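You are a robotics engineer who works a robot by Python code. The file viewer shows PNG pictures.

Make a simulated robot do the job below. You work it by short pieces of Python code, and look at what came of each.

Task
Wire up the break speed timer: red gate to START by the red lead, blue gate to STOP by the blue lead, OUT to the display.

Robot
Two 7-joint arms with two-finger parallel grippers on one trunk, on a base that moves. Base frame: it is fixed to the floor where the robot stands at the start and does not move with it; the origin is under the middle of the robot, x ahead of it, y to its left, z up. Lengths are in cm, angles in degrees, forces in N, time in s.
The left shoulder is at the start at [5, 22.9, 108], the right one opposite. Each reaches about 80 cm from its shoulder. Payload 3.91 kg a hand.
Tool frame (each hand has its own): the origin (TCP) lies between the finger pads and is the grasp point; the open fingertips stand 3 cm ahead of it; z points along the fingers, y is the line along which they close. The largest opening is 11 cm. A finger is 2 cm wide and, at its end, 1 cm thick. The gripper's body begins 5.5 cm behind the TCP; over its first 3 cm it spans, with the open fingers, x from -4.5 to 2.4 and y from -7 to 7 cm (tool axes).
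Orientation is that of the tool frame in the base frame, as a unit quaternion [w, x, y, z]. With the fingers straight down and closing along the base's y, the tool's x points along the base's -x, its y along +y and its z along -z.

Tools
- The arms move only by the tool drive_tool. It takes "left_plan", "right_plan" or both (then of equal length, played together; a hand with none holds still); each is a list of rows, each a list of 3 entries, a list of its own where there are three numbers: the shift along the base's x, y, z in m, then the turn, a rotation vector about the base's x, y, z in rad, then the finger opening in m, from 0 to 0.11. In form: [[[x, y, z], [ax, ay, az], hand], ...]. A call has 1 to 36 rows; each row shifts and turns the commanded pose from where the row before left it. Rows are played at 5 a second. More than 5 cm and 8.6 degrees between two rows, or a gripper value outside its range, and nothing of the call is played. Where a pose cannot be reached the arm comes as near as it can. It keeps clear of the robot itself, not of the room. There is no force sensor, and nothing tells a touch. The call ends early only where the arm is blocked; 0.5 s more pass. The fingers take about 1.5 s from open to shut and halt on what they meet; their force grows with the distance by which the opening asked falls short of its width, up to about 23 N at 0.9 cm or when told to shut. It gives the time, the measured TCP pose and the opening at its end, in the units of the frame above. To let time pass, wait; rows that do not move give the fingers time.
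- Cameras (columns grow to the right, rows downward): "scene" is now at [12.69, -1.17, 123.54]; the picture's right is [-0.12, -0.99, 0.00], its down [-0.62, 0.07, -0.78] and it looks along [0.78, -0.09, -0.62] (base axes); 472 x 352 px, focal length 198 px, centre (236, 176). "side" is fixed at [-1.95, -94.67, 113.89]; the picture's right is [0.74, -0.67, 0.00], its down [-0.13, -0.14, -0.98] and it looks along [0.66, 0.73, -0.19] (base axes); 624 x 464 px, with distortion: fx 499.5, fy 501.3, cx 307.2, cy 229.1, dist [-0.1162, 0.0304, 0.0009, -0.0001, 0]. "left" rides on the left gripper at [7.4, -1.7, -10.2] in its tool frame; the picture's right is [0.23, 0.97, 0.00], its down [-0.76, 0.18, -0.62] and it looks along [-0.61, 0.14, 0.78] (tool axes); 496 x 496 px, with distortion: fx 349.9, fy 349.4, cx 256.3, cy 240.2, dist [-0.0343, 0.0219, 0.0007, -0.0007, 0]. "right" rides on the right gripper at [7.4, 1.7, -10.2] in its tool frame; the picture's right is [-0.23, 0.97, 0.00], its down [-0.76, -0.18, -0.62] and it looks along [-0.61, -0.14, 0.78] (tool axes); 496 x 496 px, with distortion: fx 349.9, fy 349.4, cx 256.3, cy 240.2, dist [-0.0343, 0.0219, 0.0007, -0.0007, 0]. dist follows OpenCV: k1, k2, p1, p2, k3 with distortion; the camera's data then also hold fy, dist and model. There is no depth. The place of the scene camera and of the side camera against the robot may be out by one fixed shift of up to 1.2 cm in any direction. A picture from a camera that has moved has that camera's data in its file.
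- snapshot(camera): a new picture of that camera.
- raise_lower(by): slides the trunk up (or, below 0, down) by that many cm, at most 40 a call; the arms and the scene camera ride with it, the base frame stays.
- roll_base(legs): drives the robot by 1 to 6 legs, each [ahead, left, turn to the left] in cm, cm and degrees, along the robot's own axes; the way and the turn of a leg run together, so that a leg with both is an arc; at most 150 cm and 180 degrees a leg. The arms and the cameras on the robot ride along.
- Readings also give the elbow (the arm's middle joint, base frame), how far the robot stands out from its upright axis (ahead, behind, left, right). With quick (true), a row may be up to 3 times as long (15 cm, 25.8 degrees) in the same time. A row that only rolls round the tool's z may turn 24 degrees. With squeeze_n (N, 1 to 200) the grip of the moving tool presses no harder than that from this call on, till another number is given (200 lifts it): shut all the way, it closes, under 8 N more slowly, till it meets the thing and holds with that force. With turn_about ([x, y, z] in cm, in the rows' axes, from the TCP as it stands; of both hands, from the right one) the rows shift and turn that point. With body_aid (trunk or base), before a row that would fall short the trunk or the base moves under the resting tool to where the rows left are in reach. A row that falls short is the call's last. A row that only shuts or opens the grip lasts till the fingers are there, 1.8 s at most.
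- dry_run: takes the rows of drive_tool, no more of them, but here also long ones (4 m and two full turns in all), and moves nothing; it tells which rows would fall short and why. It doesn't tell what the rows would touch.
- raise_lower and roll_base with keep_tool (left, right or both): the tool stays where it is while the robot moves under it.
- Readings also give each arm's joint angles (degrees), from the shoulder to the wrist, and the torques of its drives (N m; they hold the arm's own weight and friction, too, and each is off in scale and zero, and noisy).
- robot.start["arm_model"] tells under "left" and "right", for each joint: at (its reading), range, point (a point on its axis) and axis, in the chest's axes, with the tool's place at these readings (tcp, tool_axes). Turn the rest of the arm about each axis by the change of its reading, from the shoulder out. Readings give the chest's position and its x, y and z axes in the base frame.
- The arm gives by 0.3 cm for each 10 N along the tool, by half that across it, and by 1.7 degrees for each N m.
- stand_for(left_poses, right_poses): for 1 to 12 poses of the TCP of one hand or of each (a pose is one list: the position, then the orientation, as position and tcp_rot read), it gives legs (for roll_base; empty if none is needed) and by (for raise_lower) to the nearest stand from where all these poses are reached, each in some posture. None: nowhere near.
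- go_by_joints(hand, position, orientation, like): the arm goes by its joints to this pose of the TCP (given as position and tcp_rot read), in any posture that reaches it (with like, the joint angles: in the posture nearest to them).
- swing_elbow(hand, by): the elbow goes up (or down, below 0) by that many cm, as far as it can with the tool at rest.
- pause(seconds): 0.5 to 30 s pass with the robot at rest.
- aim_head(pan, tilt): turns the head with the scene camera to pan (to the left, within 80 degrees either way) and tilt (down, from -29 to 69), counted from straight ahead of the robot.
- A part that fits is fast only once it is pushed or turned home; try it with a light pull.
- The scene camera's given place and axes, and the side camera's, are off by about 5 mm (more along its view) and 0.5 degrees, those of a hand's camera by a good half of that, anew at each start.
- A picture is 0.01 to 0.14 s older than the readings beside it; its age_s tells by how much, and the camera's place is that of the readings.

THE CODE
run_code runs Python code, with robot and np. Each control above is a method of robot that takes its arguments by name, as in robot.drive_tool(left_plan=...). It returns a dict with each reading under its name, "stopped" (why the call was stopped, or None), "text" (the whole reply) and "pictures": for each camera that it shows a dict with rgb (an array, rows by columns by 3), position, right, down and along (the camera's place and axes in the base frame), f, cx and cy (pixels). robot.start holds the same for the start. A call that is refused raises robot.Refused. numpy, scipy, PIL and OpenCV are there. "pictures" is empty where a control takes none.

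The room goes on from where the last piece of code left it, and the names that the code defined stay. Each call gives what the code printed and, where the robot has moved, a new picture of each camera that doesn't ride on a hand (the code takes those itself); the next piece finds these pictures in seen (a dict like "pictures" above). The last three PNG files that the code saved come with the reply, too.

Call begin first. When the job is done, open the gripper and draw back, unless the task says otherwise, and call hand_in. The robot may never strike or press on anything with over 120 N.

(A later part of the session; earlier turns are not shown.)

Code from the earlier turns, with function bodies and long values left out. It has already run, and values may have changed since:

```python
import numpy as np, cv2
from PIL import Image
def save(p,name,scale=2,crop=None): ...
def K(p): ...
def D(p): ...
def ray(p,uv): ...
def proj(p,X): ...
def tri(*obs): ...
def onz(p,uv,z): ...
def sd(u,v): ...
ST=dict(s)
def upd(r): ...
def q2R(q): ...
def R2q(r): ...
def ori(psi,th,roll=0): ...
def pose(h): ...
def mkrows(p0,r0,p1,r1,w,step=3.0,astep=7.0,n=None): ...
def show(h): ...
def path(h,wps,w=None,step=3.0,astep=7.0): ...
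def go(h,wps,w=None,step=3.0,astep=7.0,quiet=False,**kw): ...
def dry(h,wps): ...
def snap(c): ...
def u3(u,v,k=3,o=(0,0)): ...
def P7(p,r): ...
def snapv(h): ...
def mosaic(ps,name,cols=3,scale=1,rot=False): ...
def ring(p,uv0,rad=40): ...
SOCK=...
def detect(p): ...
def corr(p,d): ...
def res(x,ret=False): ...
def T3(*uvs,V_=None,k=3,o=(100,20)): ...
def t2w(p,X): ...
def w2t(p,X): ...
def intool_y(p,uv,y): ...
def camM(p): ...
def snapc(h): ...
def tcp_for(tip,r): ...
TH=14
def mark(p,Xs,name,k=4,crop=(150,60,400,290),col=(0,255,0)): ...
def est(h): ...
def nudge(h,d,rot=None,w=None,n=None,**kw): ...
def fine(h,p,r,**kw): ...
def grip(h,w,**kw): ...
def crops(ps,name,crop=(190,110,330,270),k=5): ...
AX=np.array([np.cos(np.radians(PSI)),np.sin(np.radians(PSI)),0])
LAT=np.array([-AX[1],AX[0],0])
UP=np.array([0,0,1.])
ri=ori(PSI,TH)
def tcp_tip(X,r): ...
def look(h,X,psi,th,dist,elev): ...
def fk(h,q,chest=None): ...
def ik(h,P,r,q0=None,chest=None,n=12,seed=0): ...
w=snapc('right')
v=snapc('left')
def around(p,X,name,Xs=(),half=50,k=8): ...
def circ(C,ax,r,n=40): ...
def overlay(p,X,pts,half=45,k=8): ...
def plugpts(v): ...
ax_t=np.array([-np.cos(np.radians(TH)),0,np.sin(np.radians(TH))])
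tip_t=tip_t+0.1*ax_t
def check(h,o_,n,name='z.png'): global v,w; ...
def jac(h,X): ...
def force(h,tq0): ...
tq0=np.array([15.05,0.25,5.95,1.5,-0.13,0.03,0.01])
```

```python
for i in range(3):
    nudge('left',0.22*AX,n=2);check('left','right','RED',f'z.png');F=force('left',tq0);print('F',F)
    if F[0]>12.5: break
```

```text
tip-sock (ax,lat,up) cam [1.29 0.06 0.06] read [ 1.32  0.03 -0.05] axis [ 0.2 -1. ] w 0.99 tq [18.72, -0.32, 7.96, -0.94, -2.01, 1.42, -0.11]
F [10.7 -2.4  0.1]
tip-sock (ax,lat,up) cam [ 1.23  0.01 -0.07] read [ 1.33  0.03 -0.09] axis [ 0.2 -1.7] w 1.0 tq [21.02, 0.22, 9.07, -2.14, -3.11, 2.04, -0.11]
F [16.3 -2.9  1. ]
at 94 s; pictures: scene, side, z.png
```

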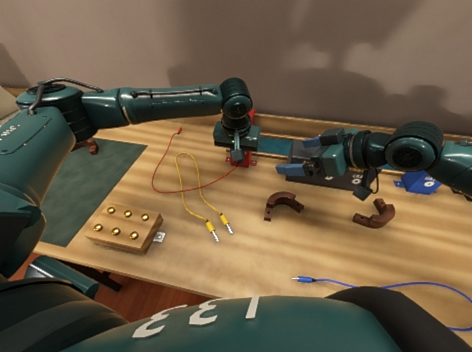

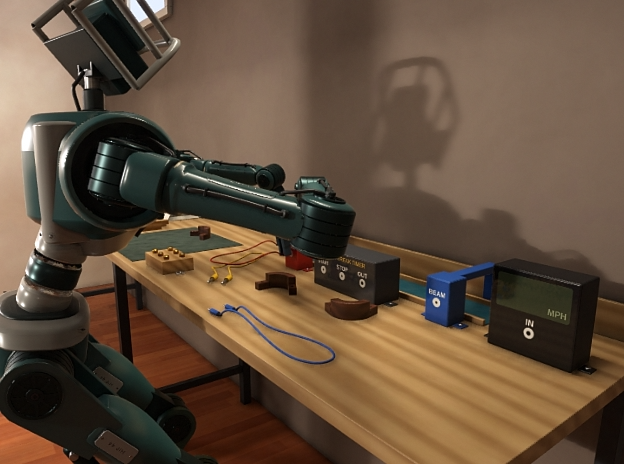

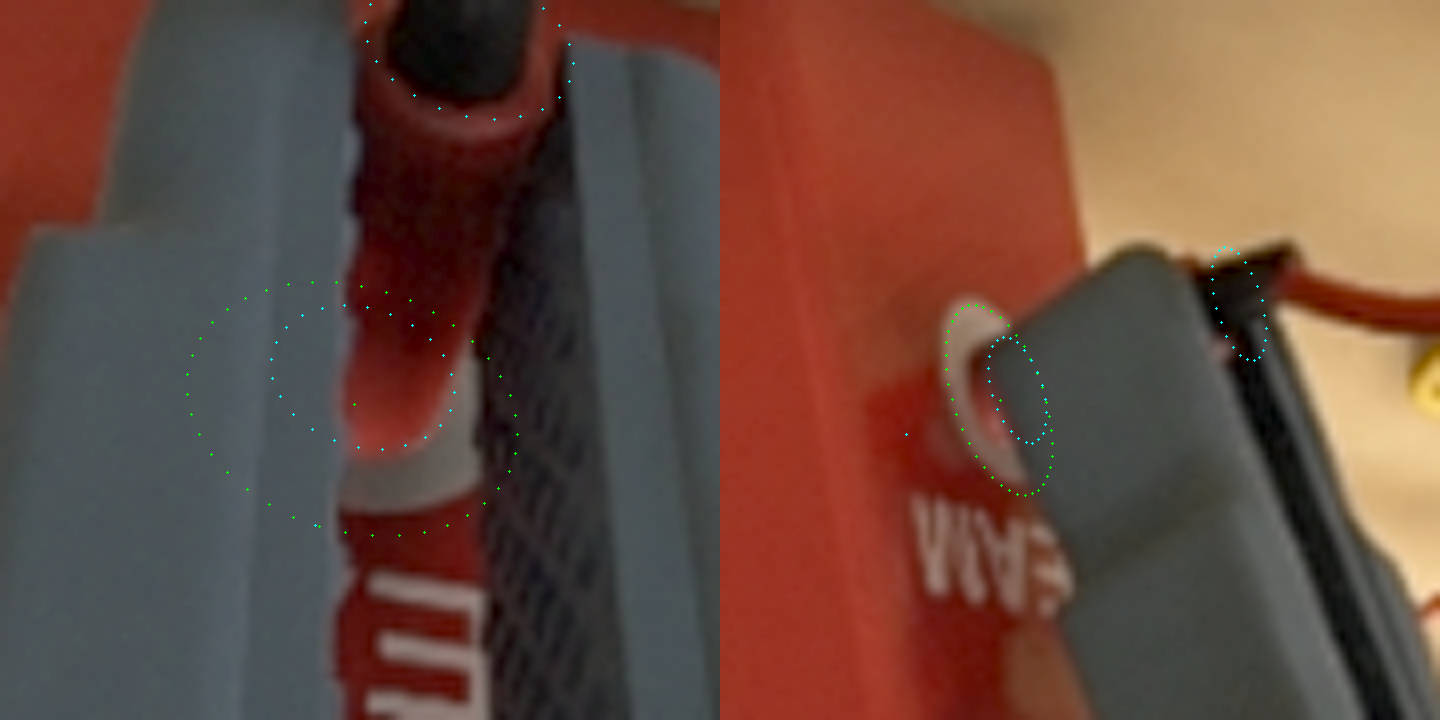

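```python
nudge('left',-0.55*AX,n=3);print(force('left',tq0))
grip('left',0.034)
check('left','right','RED','z.png')
nudge('left',-1.0*AX+6*UP,n=6)
v=snapc('left');w=snapc('right');save(v,'v.png');around(w,SOCK['RED']-2*AX,'w.png')
```

```text
[ 7.9 -3.   0.4]
width 3.37
tip-sock (ax,lat,up) cam [ 1.78 -0.05  0.05] read [ 1.8  -0.11  0.05] axis [0.2 0.1] w 3.37 tq [14.76, 0.74, 6.19, 1.74, -0.19, 0.08, 0.04]
at 97 s; pictures: scene, side, z.png, v.png, w.png
```

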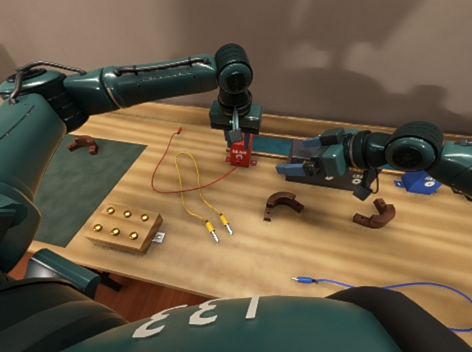

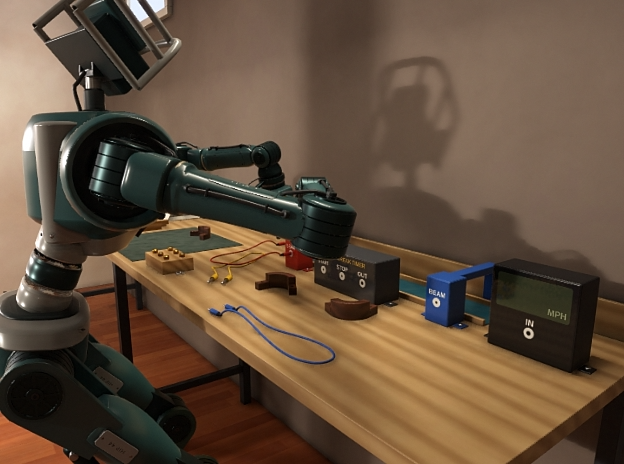

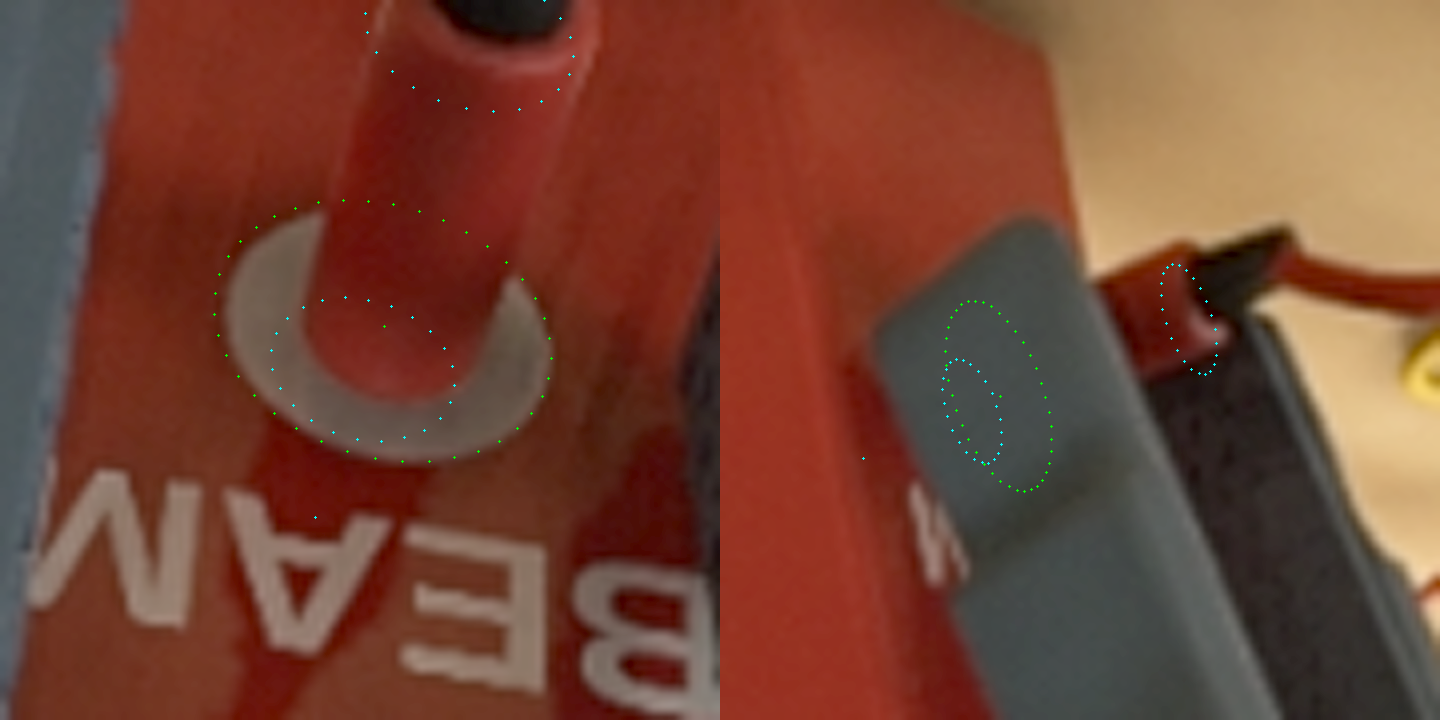

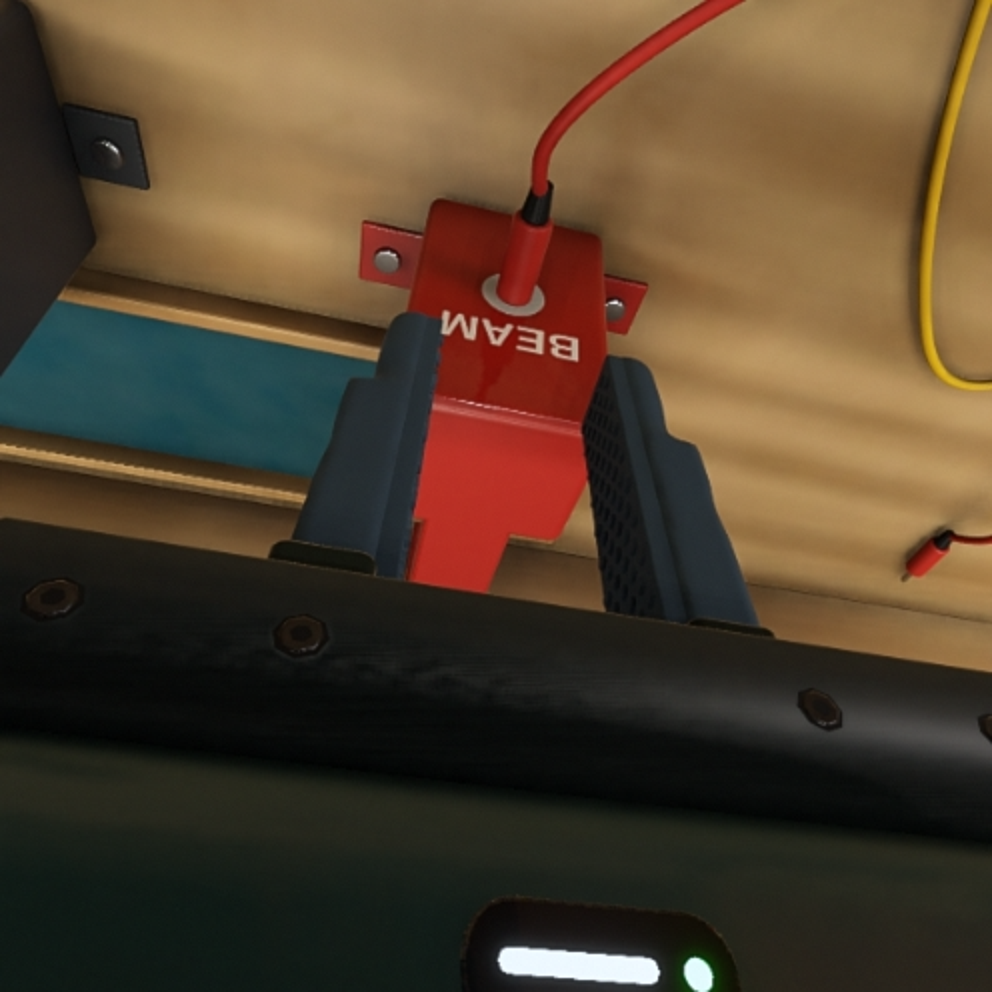

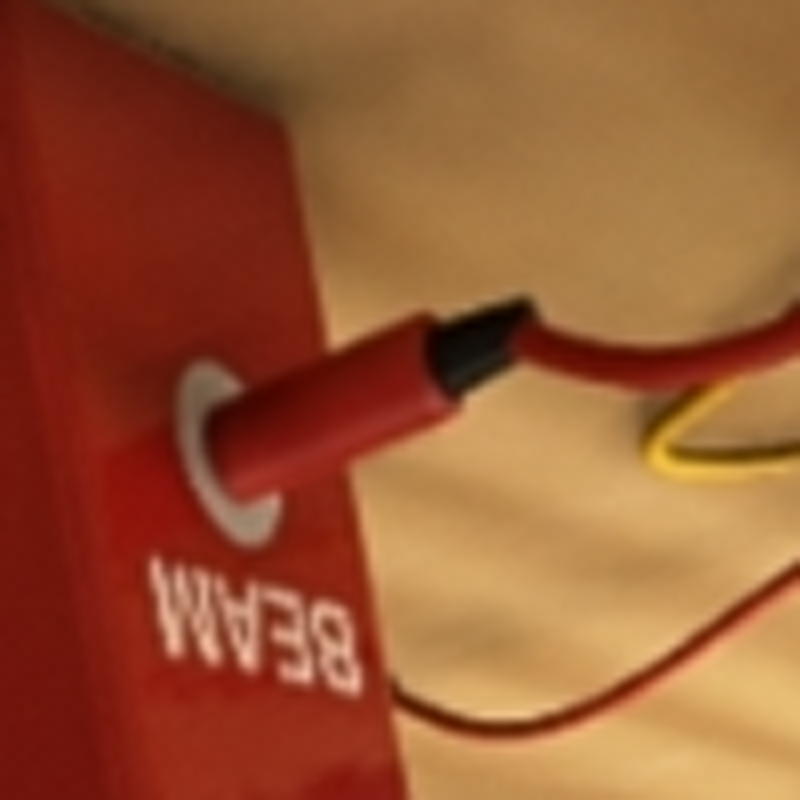

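```python
go('left',[([82,14,93],ri),([96,32,91],ori(2,TH)),([100.5,34.5,83],ori(2,TH))],step=2.5)
v=snapc('left')
mark(v,[[104.4,34.68,76.68],[103.1,34.63,76.68],[100.48,34.49,76.68]],'v.png')
```

```text
left [100.57  34.62  82.83] psi 1.7 tilt 13.9 yz -0.4 w 3.37 q [76.2, 47.2, -75.7, 47.0, 77.1, -73.0, 16.2] elb [66.59, 39.87, 103.77] t 100.9
at 101 s; pictures: scene, side, v.png
```

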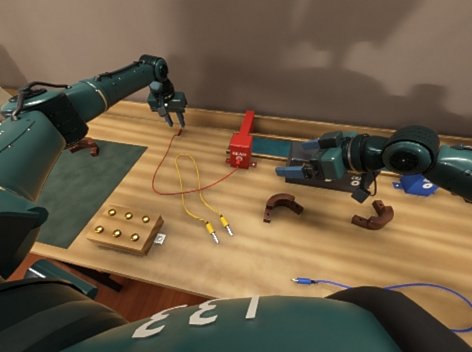

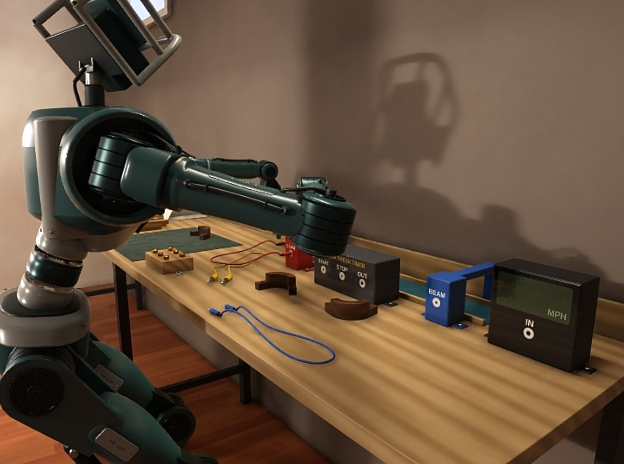

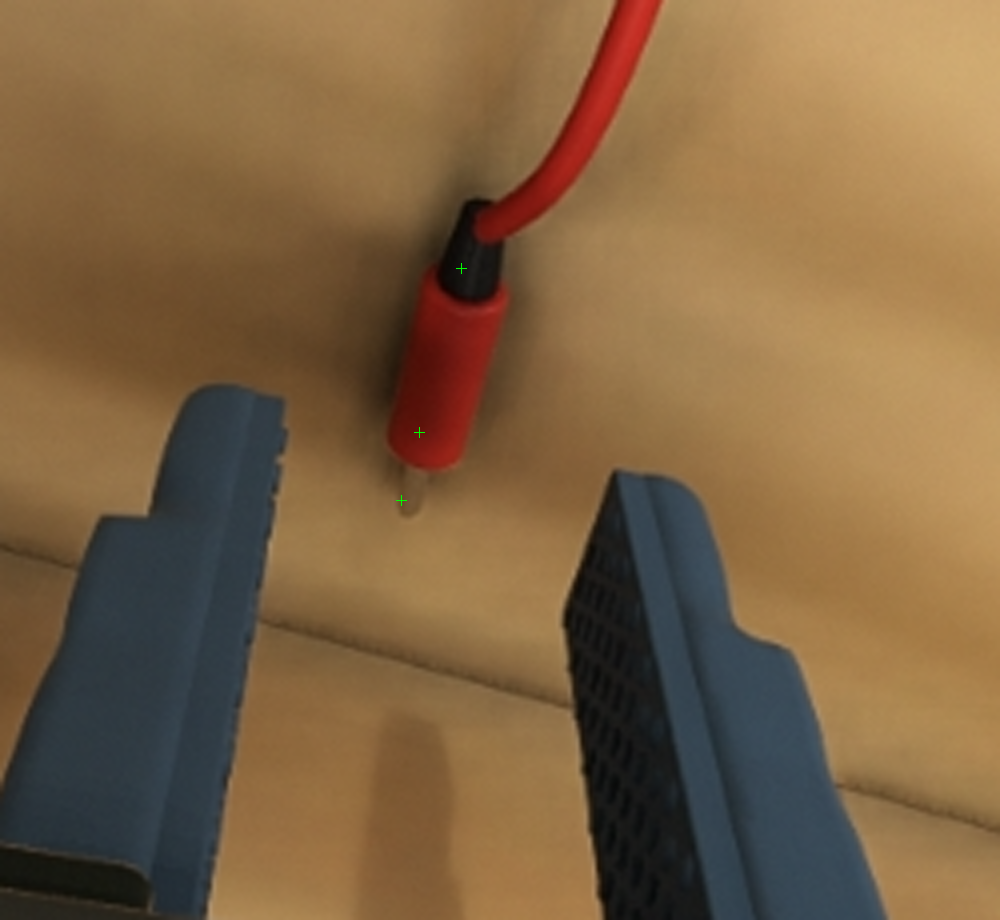

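```python
def m4(u,v_,k=4,o=(150,60)): return u3(u,v_,k,o)
T=onz(v,m4(410,511),76.68);Rr_=onz(v,m4(469,283),76.68);print(T,Rr_)
def plan_grasp(T,Rr_,th,back=2.85,zt=76.1):
    a=T-Rr_;psi=np.degrees(np.arctan2(a[1],a[0]));a=a/np.linalg.norm(a);r=ori(psi,th)
    tip=T-back*a;tip[2]=zt+0.1+np.sin(np.radians(th));print('psi',psi,'fingertip',tip.round(2))
    return tcp_for(tip,r),r
G,rg=plan_grasp(T,Rr_,TH)
fine('left',G+[0,0,0.8],rg);v=fine('left',G,rg)
mark(v,[T,Rr_],'v.png')
```

```text
[104.56  34.86  76.68] [100.65  34.64  76.68]
psi 3.2204078606105555 fingertip [101.71  34.7   76.44]
at [101.09  34.66  80.14] err [ 0.1  -0.   -0.01] [ 0.1 -0.2 -0.1] tq [17.41, 2.05, 4.32, 1.89, -0.06, 0.24, 0.07]
at [100.9   34.76  79.4 ] err [-0.09  0.1   0.05] [-0.1  0.3  0.4] tq [17.67, 2.2, 4.11, 1.97, -0.03, 0.15, 0.06]
at 102 s; pictures: scene, side, v.png
```

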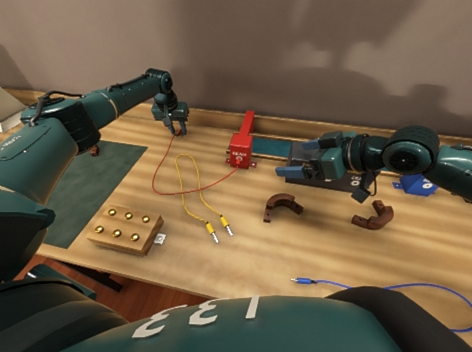

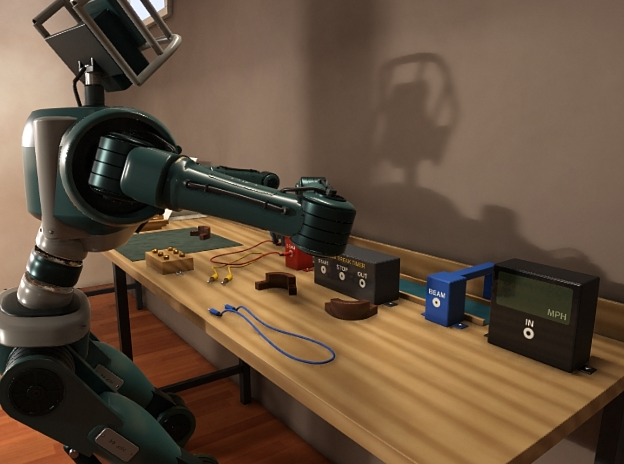

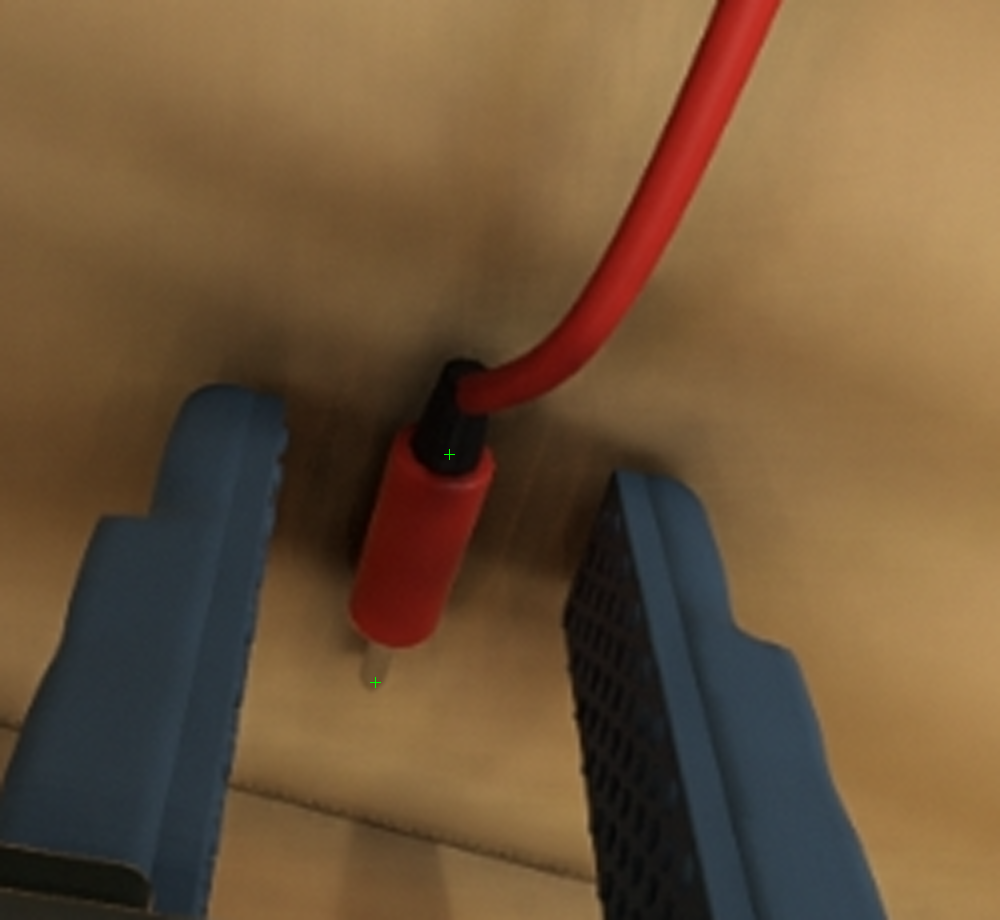

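```python
nudge('left',[0,-0.08,-0.05],n=1)
v=snapc('left');Pm=(v['tool'][0]+v['read'][0])/2
grip('left',0.016);grip('left',0.0)
g0=snapc('left');tip_t=g0['tool'][1].inv().apply(T+[0.06,0,0]-(g0['tool'][0]+g0['read'][0]+2*Pm)/4);print(tip_t);tip_t[1]=-0.08
p,r_=look('right',SOCK['START'],52,55,32,18);print(p)
dry('right',[(p+[0,0,3],r_),(p,r_)])
go('right',[(p+[0,0,3],r_),(p,r_)])
nudge('left',[0,0,4],n=4)
go('left',[([96,32,92],ori(0,TH)),([82,22,96],ri),([76,10,96],ri)],step=1.5)
g1=snapc('left');crops([g0,g1],'v.png');save(snap('scene'),'s.png',3)
```

```text
width 1.57
width 0.95
[-2.94977227 -0.02433363  3.5418189 ]
[ 70.9736333  -23.07740785  90.48940831]
every row is in reach
right [ 71.07 -22.85  90.43] psi 52.2 tilt 55.4 yz 0.2 w 10.98 q [63.9, 63.4, -71.4, 111.2, 105.8, -39.5, -34.7] elb [34.59, -49.17, 101.88] t 106.7
left [75.76  9.88 95.75] psi -5.7 tilt 14.0 yz -0.1 w 0.95 q [86.3, 46.4, -74.3, 117.5, 79.6, -100.0, 77.6] elb [67.33, 39.24, 107.29] t 114.0
at 114 s; pictures: scene, side, v.png, s.png
```

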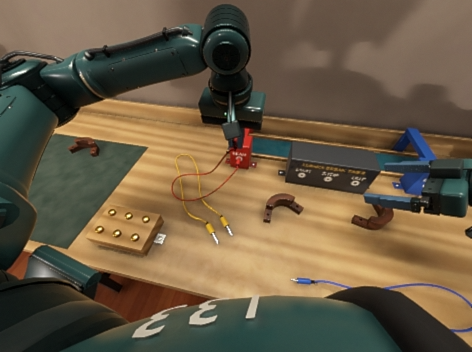

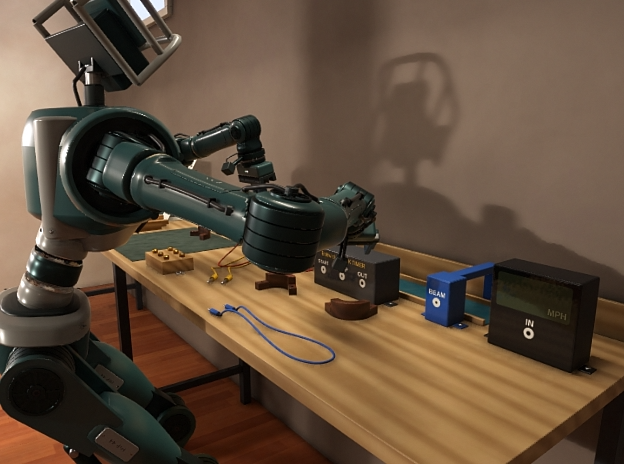

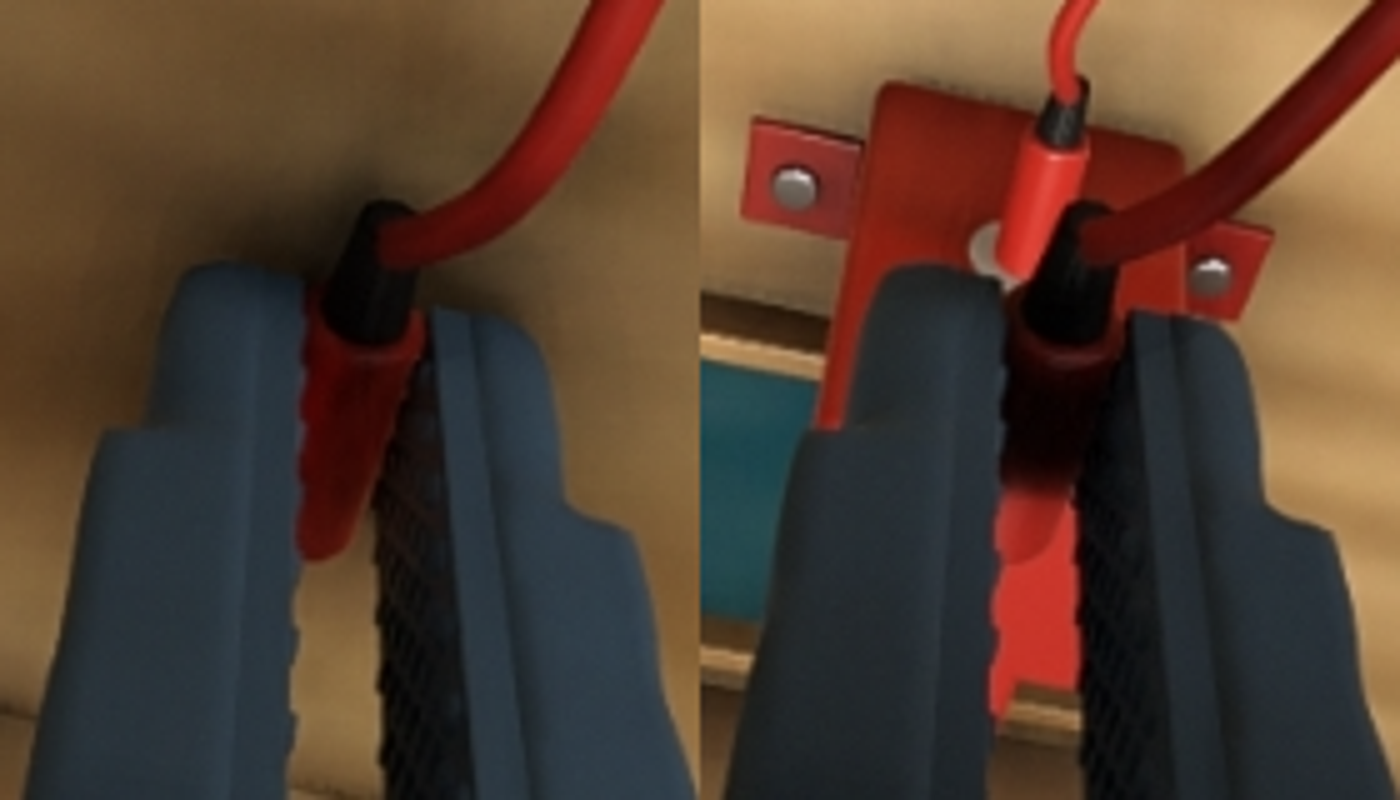

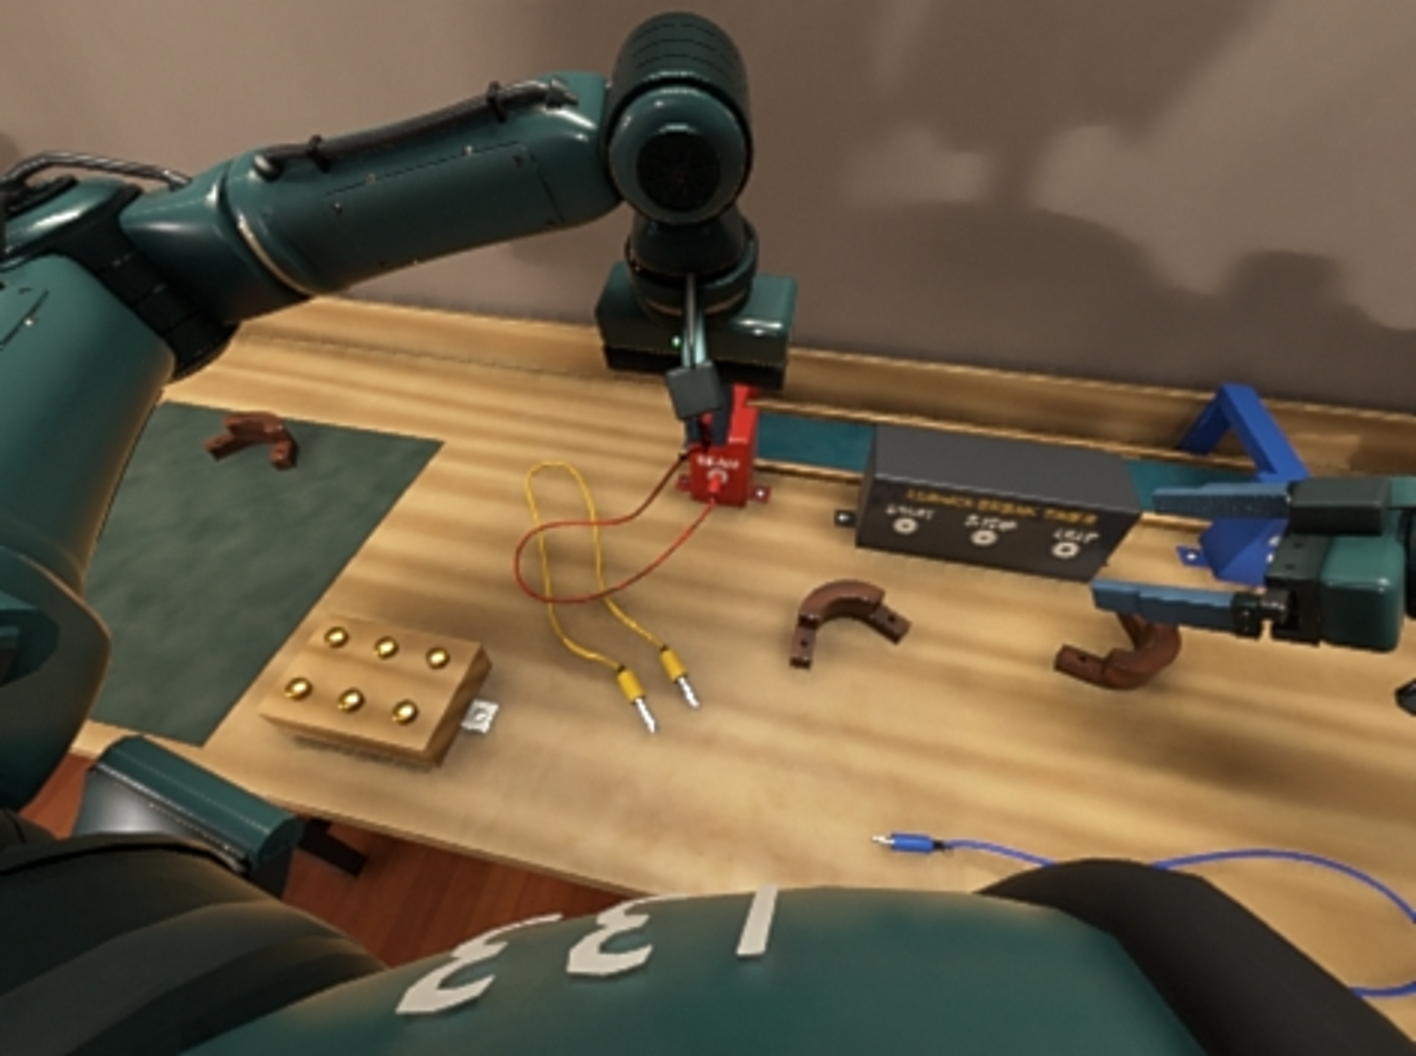

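```python
pre=tcp_tip(SOCK['START']-1.2*AX,ri)
wp=[([74.5,-4,93],ri),(pre+[-0.5,0,4],ri),(pre,ri)]
dry('left',wp);go('left',wp,step=1.5)
fine('left',tcp_tip(SOCK['START']-0.5*AX,ri),ri)
check('left','right','START');save(w,'w.png')
```

```text
every row is in reach
left [75.68 -7.52 83.33] psi -5.7 tilt 13.9 yz -0.1 w 0.95 q [77.9, 14.8, -87.0, 92.2, 64.3, -89.4, 86.4] elb [70.4, 22.93, 101.92] t 118.0
at [76.16 -7.83 83.33] err [-0.09 -0.15  0.04] [ 0.  -0.5 -0.2] tq [16.45, -0.7, 6.19, 1.98, -0.25, 0.08, 0.03]
tip-sock (ax,lat,up) cam [-0.62 -0.21  0.08] read [-0.48 -0.14  0.05] axis [-0.2  0.5] w 0.95 tq [16.45, -0.7, 6.19, 1.98, -0.25, 0.08, 0.03]
at 119 s; pictures: scene, side, z.png, w.png
```

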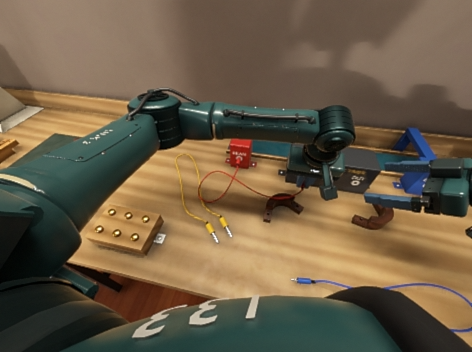

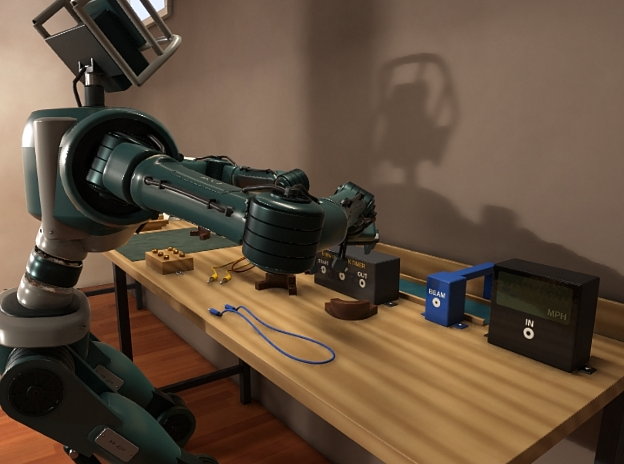

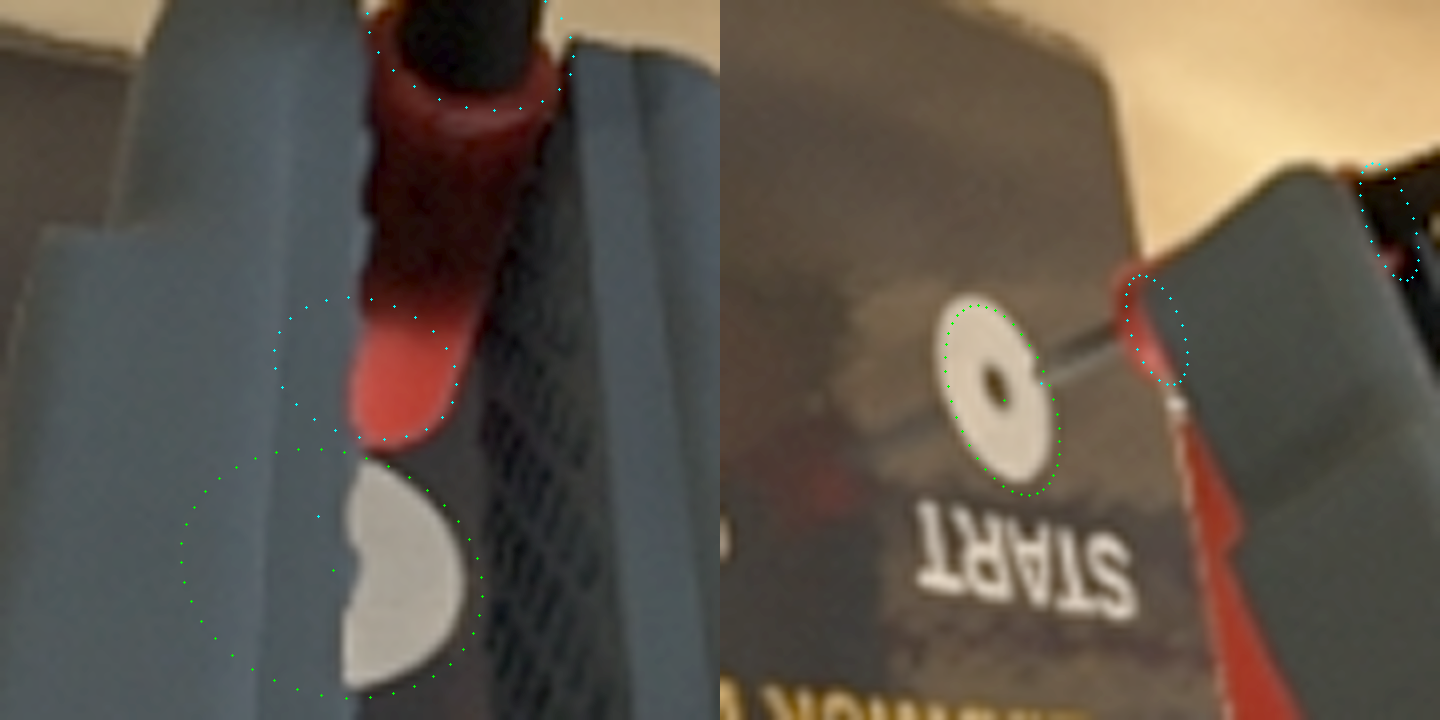

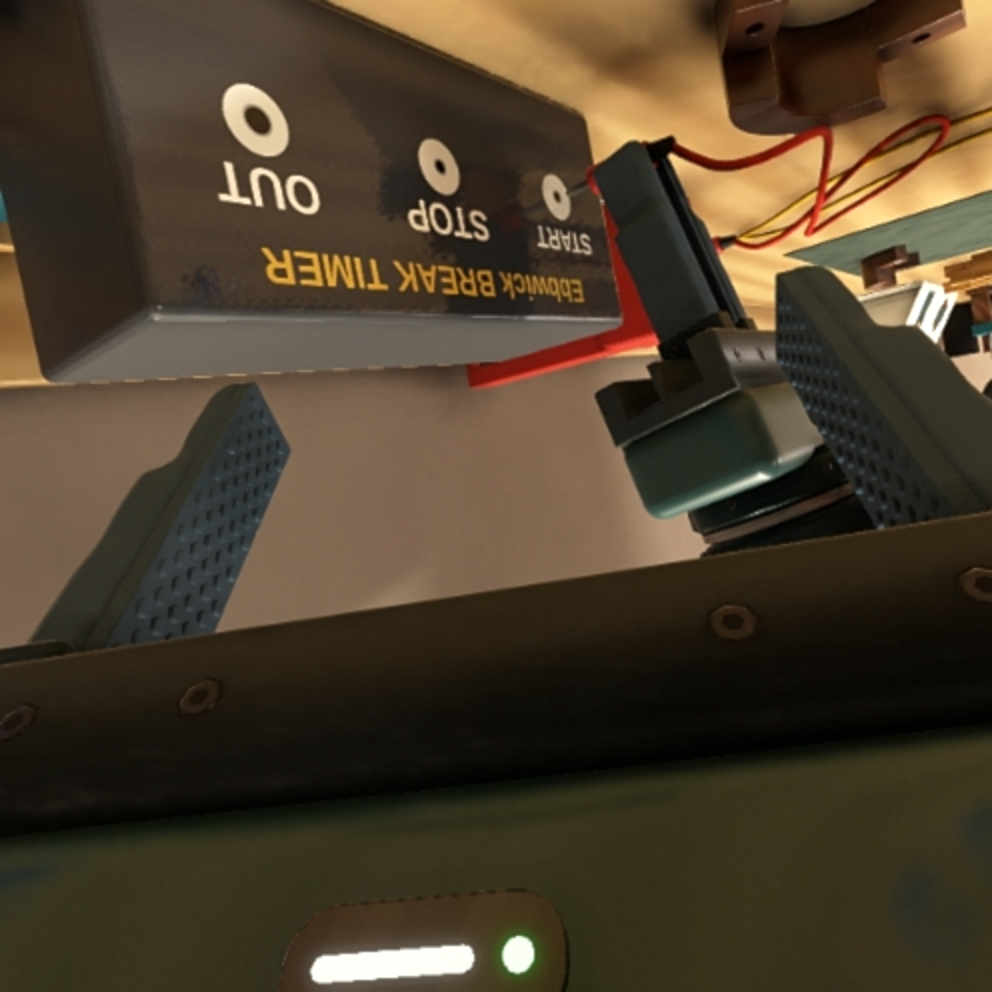

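```python
def depth(h,n):
    P,Rt,v_=est(h);T=P+Rt.apply(tip_t);return np.round([(T-SOCK[n])@a for a in(AX,LAT,UP)],2)
nudge('left',0.11*LAT+0.25*AX,n=2);check('left','right','START','z0.png')
tq0=np.array(ST['left_joint torques'])
for i in range(3):
    nudge('left',0.3*AX,n=2);F=force('left',tq0);print(depth('left','START'),'F',F)
    if F[0]>5: break
check('left','right','START','z.png')
```

```text
tip-sock (ax,lat,up) cam [-0.41  0.07  0.15] read [-0.36 -0.06  0.03] axis [-0.3  0.5] w 0.95 tq [16.26, -0.25, 5.81, 1.76, -0.23, 0.1, 0.01]
[ 0.05 -0.02  0.09] F [-0.8  0.3  1.4]
[0.12 0.06 0.17] F [0.6 0.3 1.7]
[ 0.37 -0.03  0.12] F [2.2 0.7 1.8]
tip-sock (ax,lat,up) cam [ 0.33 -0.02  0.11] read [ 0.41 -0.05  0.12] axis [-0.3 -0. ] w 0.95 tq [18.1, 0.36, 6.32, 0.89, -0.85, 0.02, 0.03]
at 121 s; pictures: scene, side, z0.png, z.png
```

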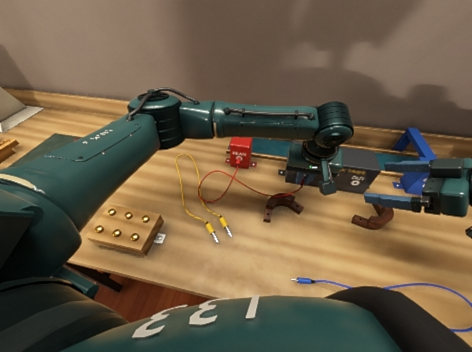

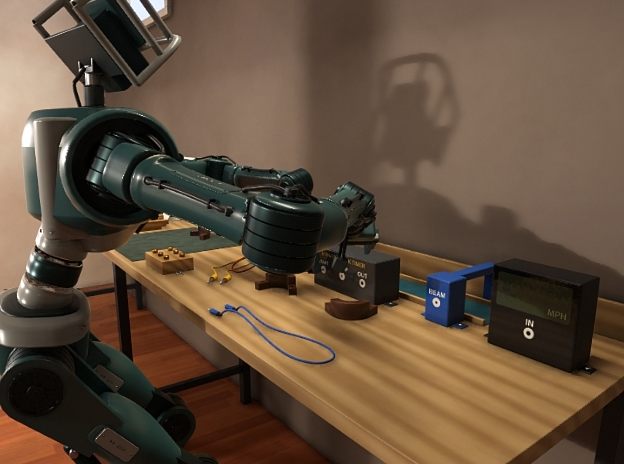

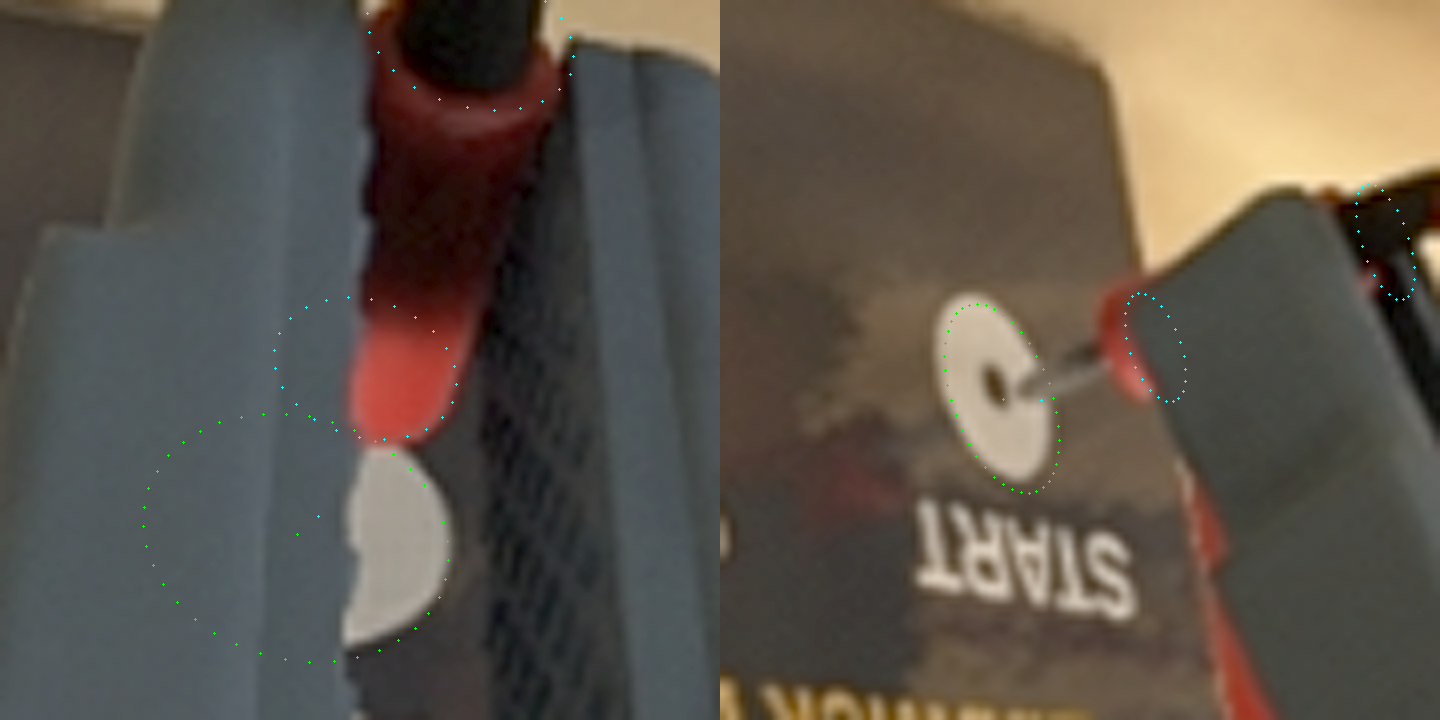

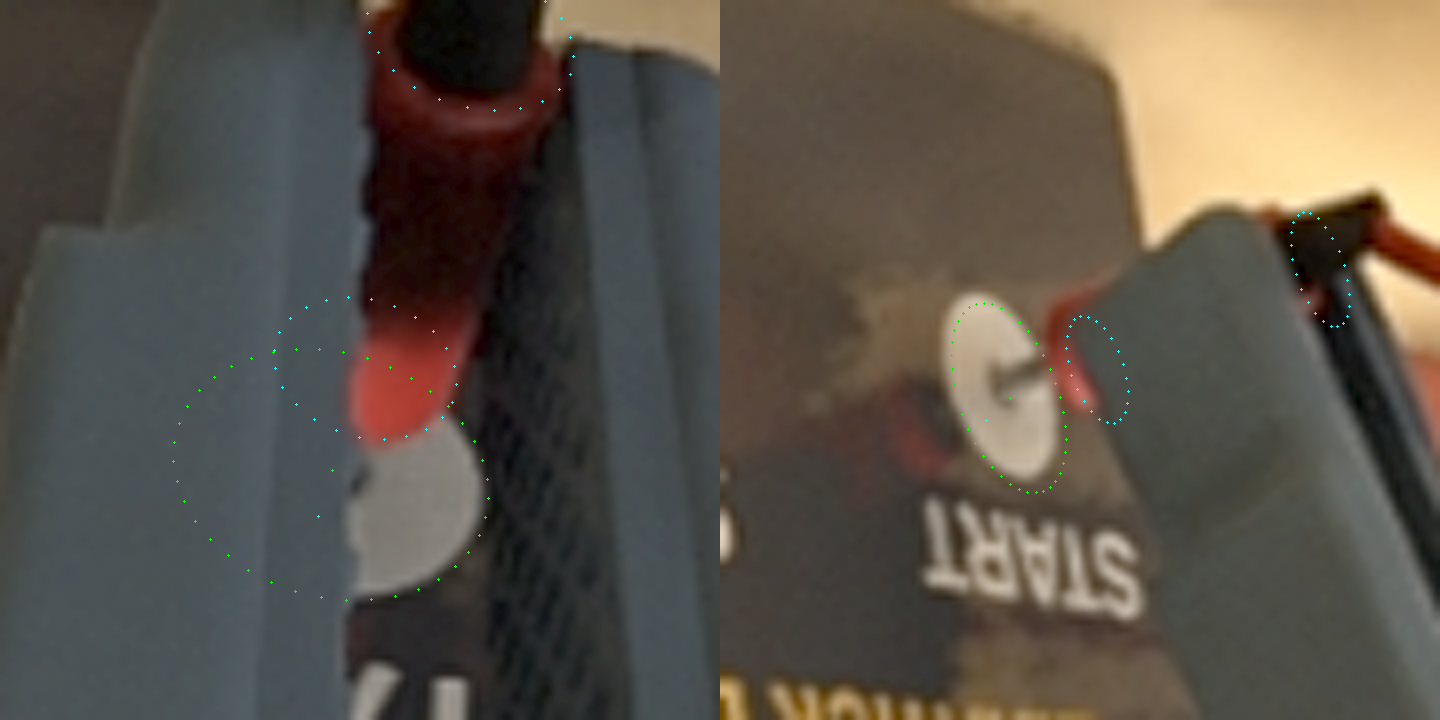

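```python
def push(h,n,tq0,fmax=14,stepd=0.28,N=10):
    for i in range(N):
        nudge(h,stepd*AX,n=2);F=force(h,tq0);print(depth(h,n),'F',F)
        if F[0]>fmax: break
def relax(h,n,tq0):
    for i in range(6):
        F=force(h,tq0)
        if F[0]<2.5: break
        nudge(h,-min(0.5,max(0.12,0.045*(F[0]-1)))*AX,n=2);print('relax',depth(h,n),'F',force(h,tq0))
nudge('left',-0.06*UP,n=1)
push('left','START',tq0)
check('left','right','START','z.png')
```

```text
[ 0.79  0.07 -0.  ] F [ 2.3 -0.3  1.9]
[0.86 0.04 0.06] F [ 5.6 -0.9  0.8]
[ 0.9   0.04 -0.02] F [ 7.1 -1.   2.2]
[1.41 0.   0.06] F [ 6.7 -0.5  2.5]
[1.44 0.02 0.01] F [ 9.7 -1.2  2.4]
[ 1.47 -0.02 -0.04] F [12.5 -0.9  2.7]
[ 1.47  0.02 -0.16] F [16.3 -1.9  5.2]
tip-sock (ax,lat,up) cam [ 1.49  0.02 -0.16] read [ 1.45  0.01 -0.18] axis [-0.3 -1.5] w 0.98 tq [25.52, 2.63, 8.28, -2.76, -3.96, 1.19, -0.15]
at 126 s; pictures: scene, side, z.png
```

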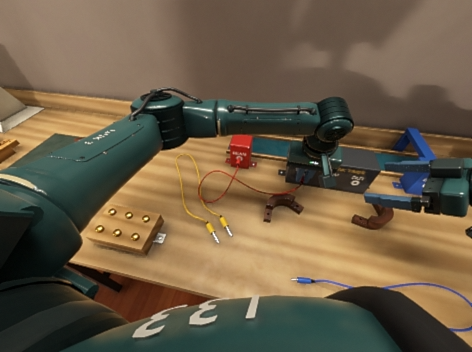

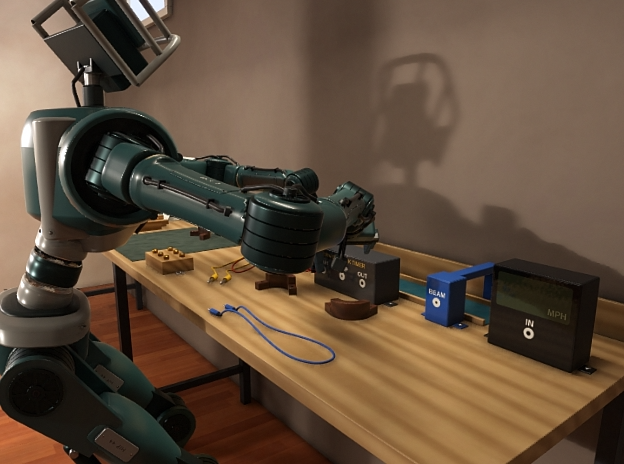

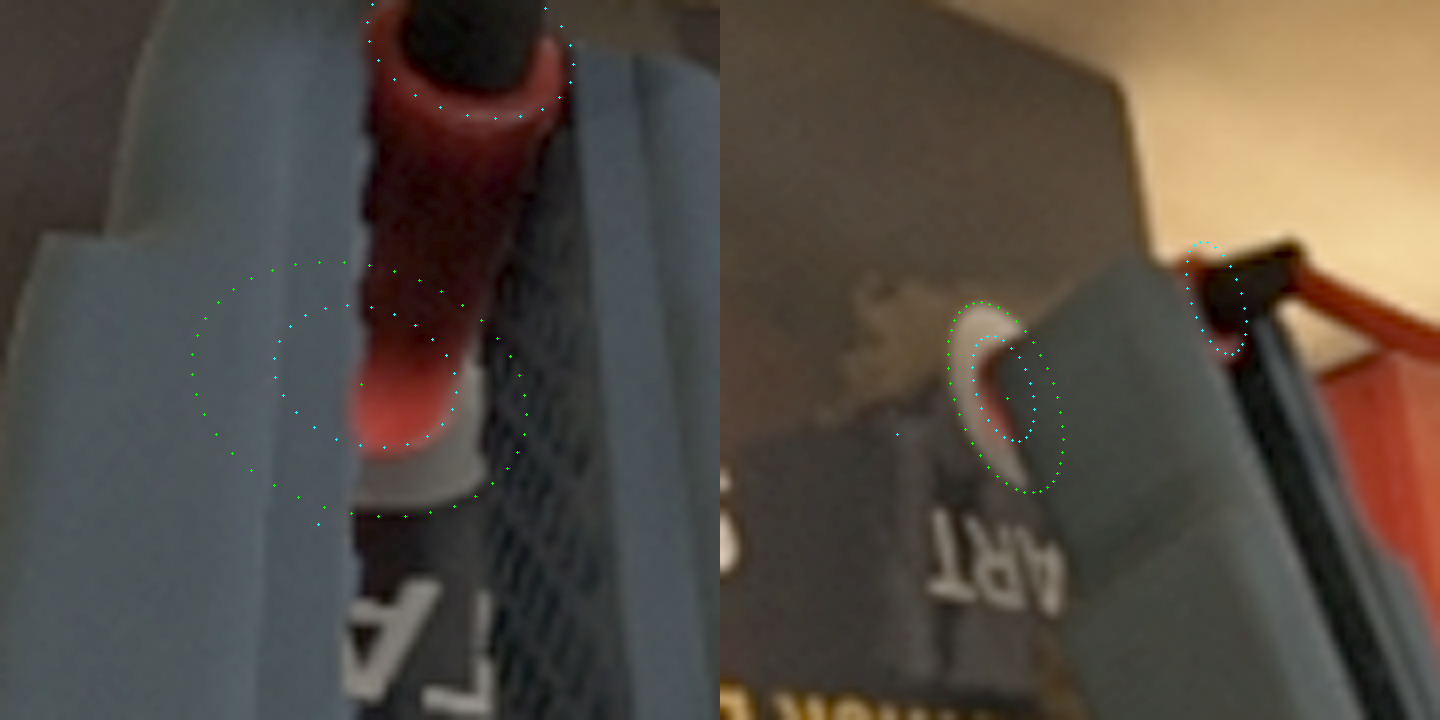

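```python
relax('left','START',tq0)
grip('left',0.034)
nudge('left',-0.8*AX+7*UP,n=7)
w=snapc('right');around(w,SOCK['START']-2*AX,'w.png')
go('left',[([72,2,97],ri),([70,22,100],ori(-15,20))])
upd(robot.aim_head(pan=8,tilt=48));sc=snap('scene');save(sc,'s.png',3)
```

```text
relax [ 1.49  0.01 -0.14] F [11.2 -0.7  4.2]
relax [ 1.51 -0.07 -0.06] F [3.  0.4 2.3]
relax [1.51 0.01 0.03] F [0.9 1.5 1.7]
width 3.44
left [ 69.83  21.72 100.08] psi -14.9 tilt 19.5 yz 0.2 w 3.44 q [93.4, 76.2, -69.4, 137.2, 90.9, -96.3, 60.3] elb [56.39, 51.17, 109.58] t 133.2
at 134 s; pictures: scene, side, w.png, s.png
```

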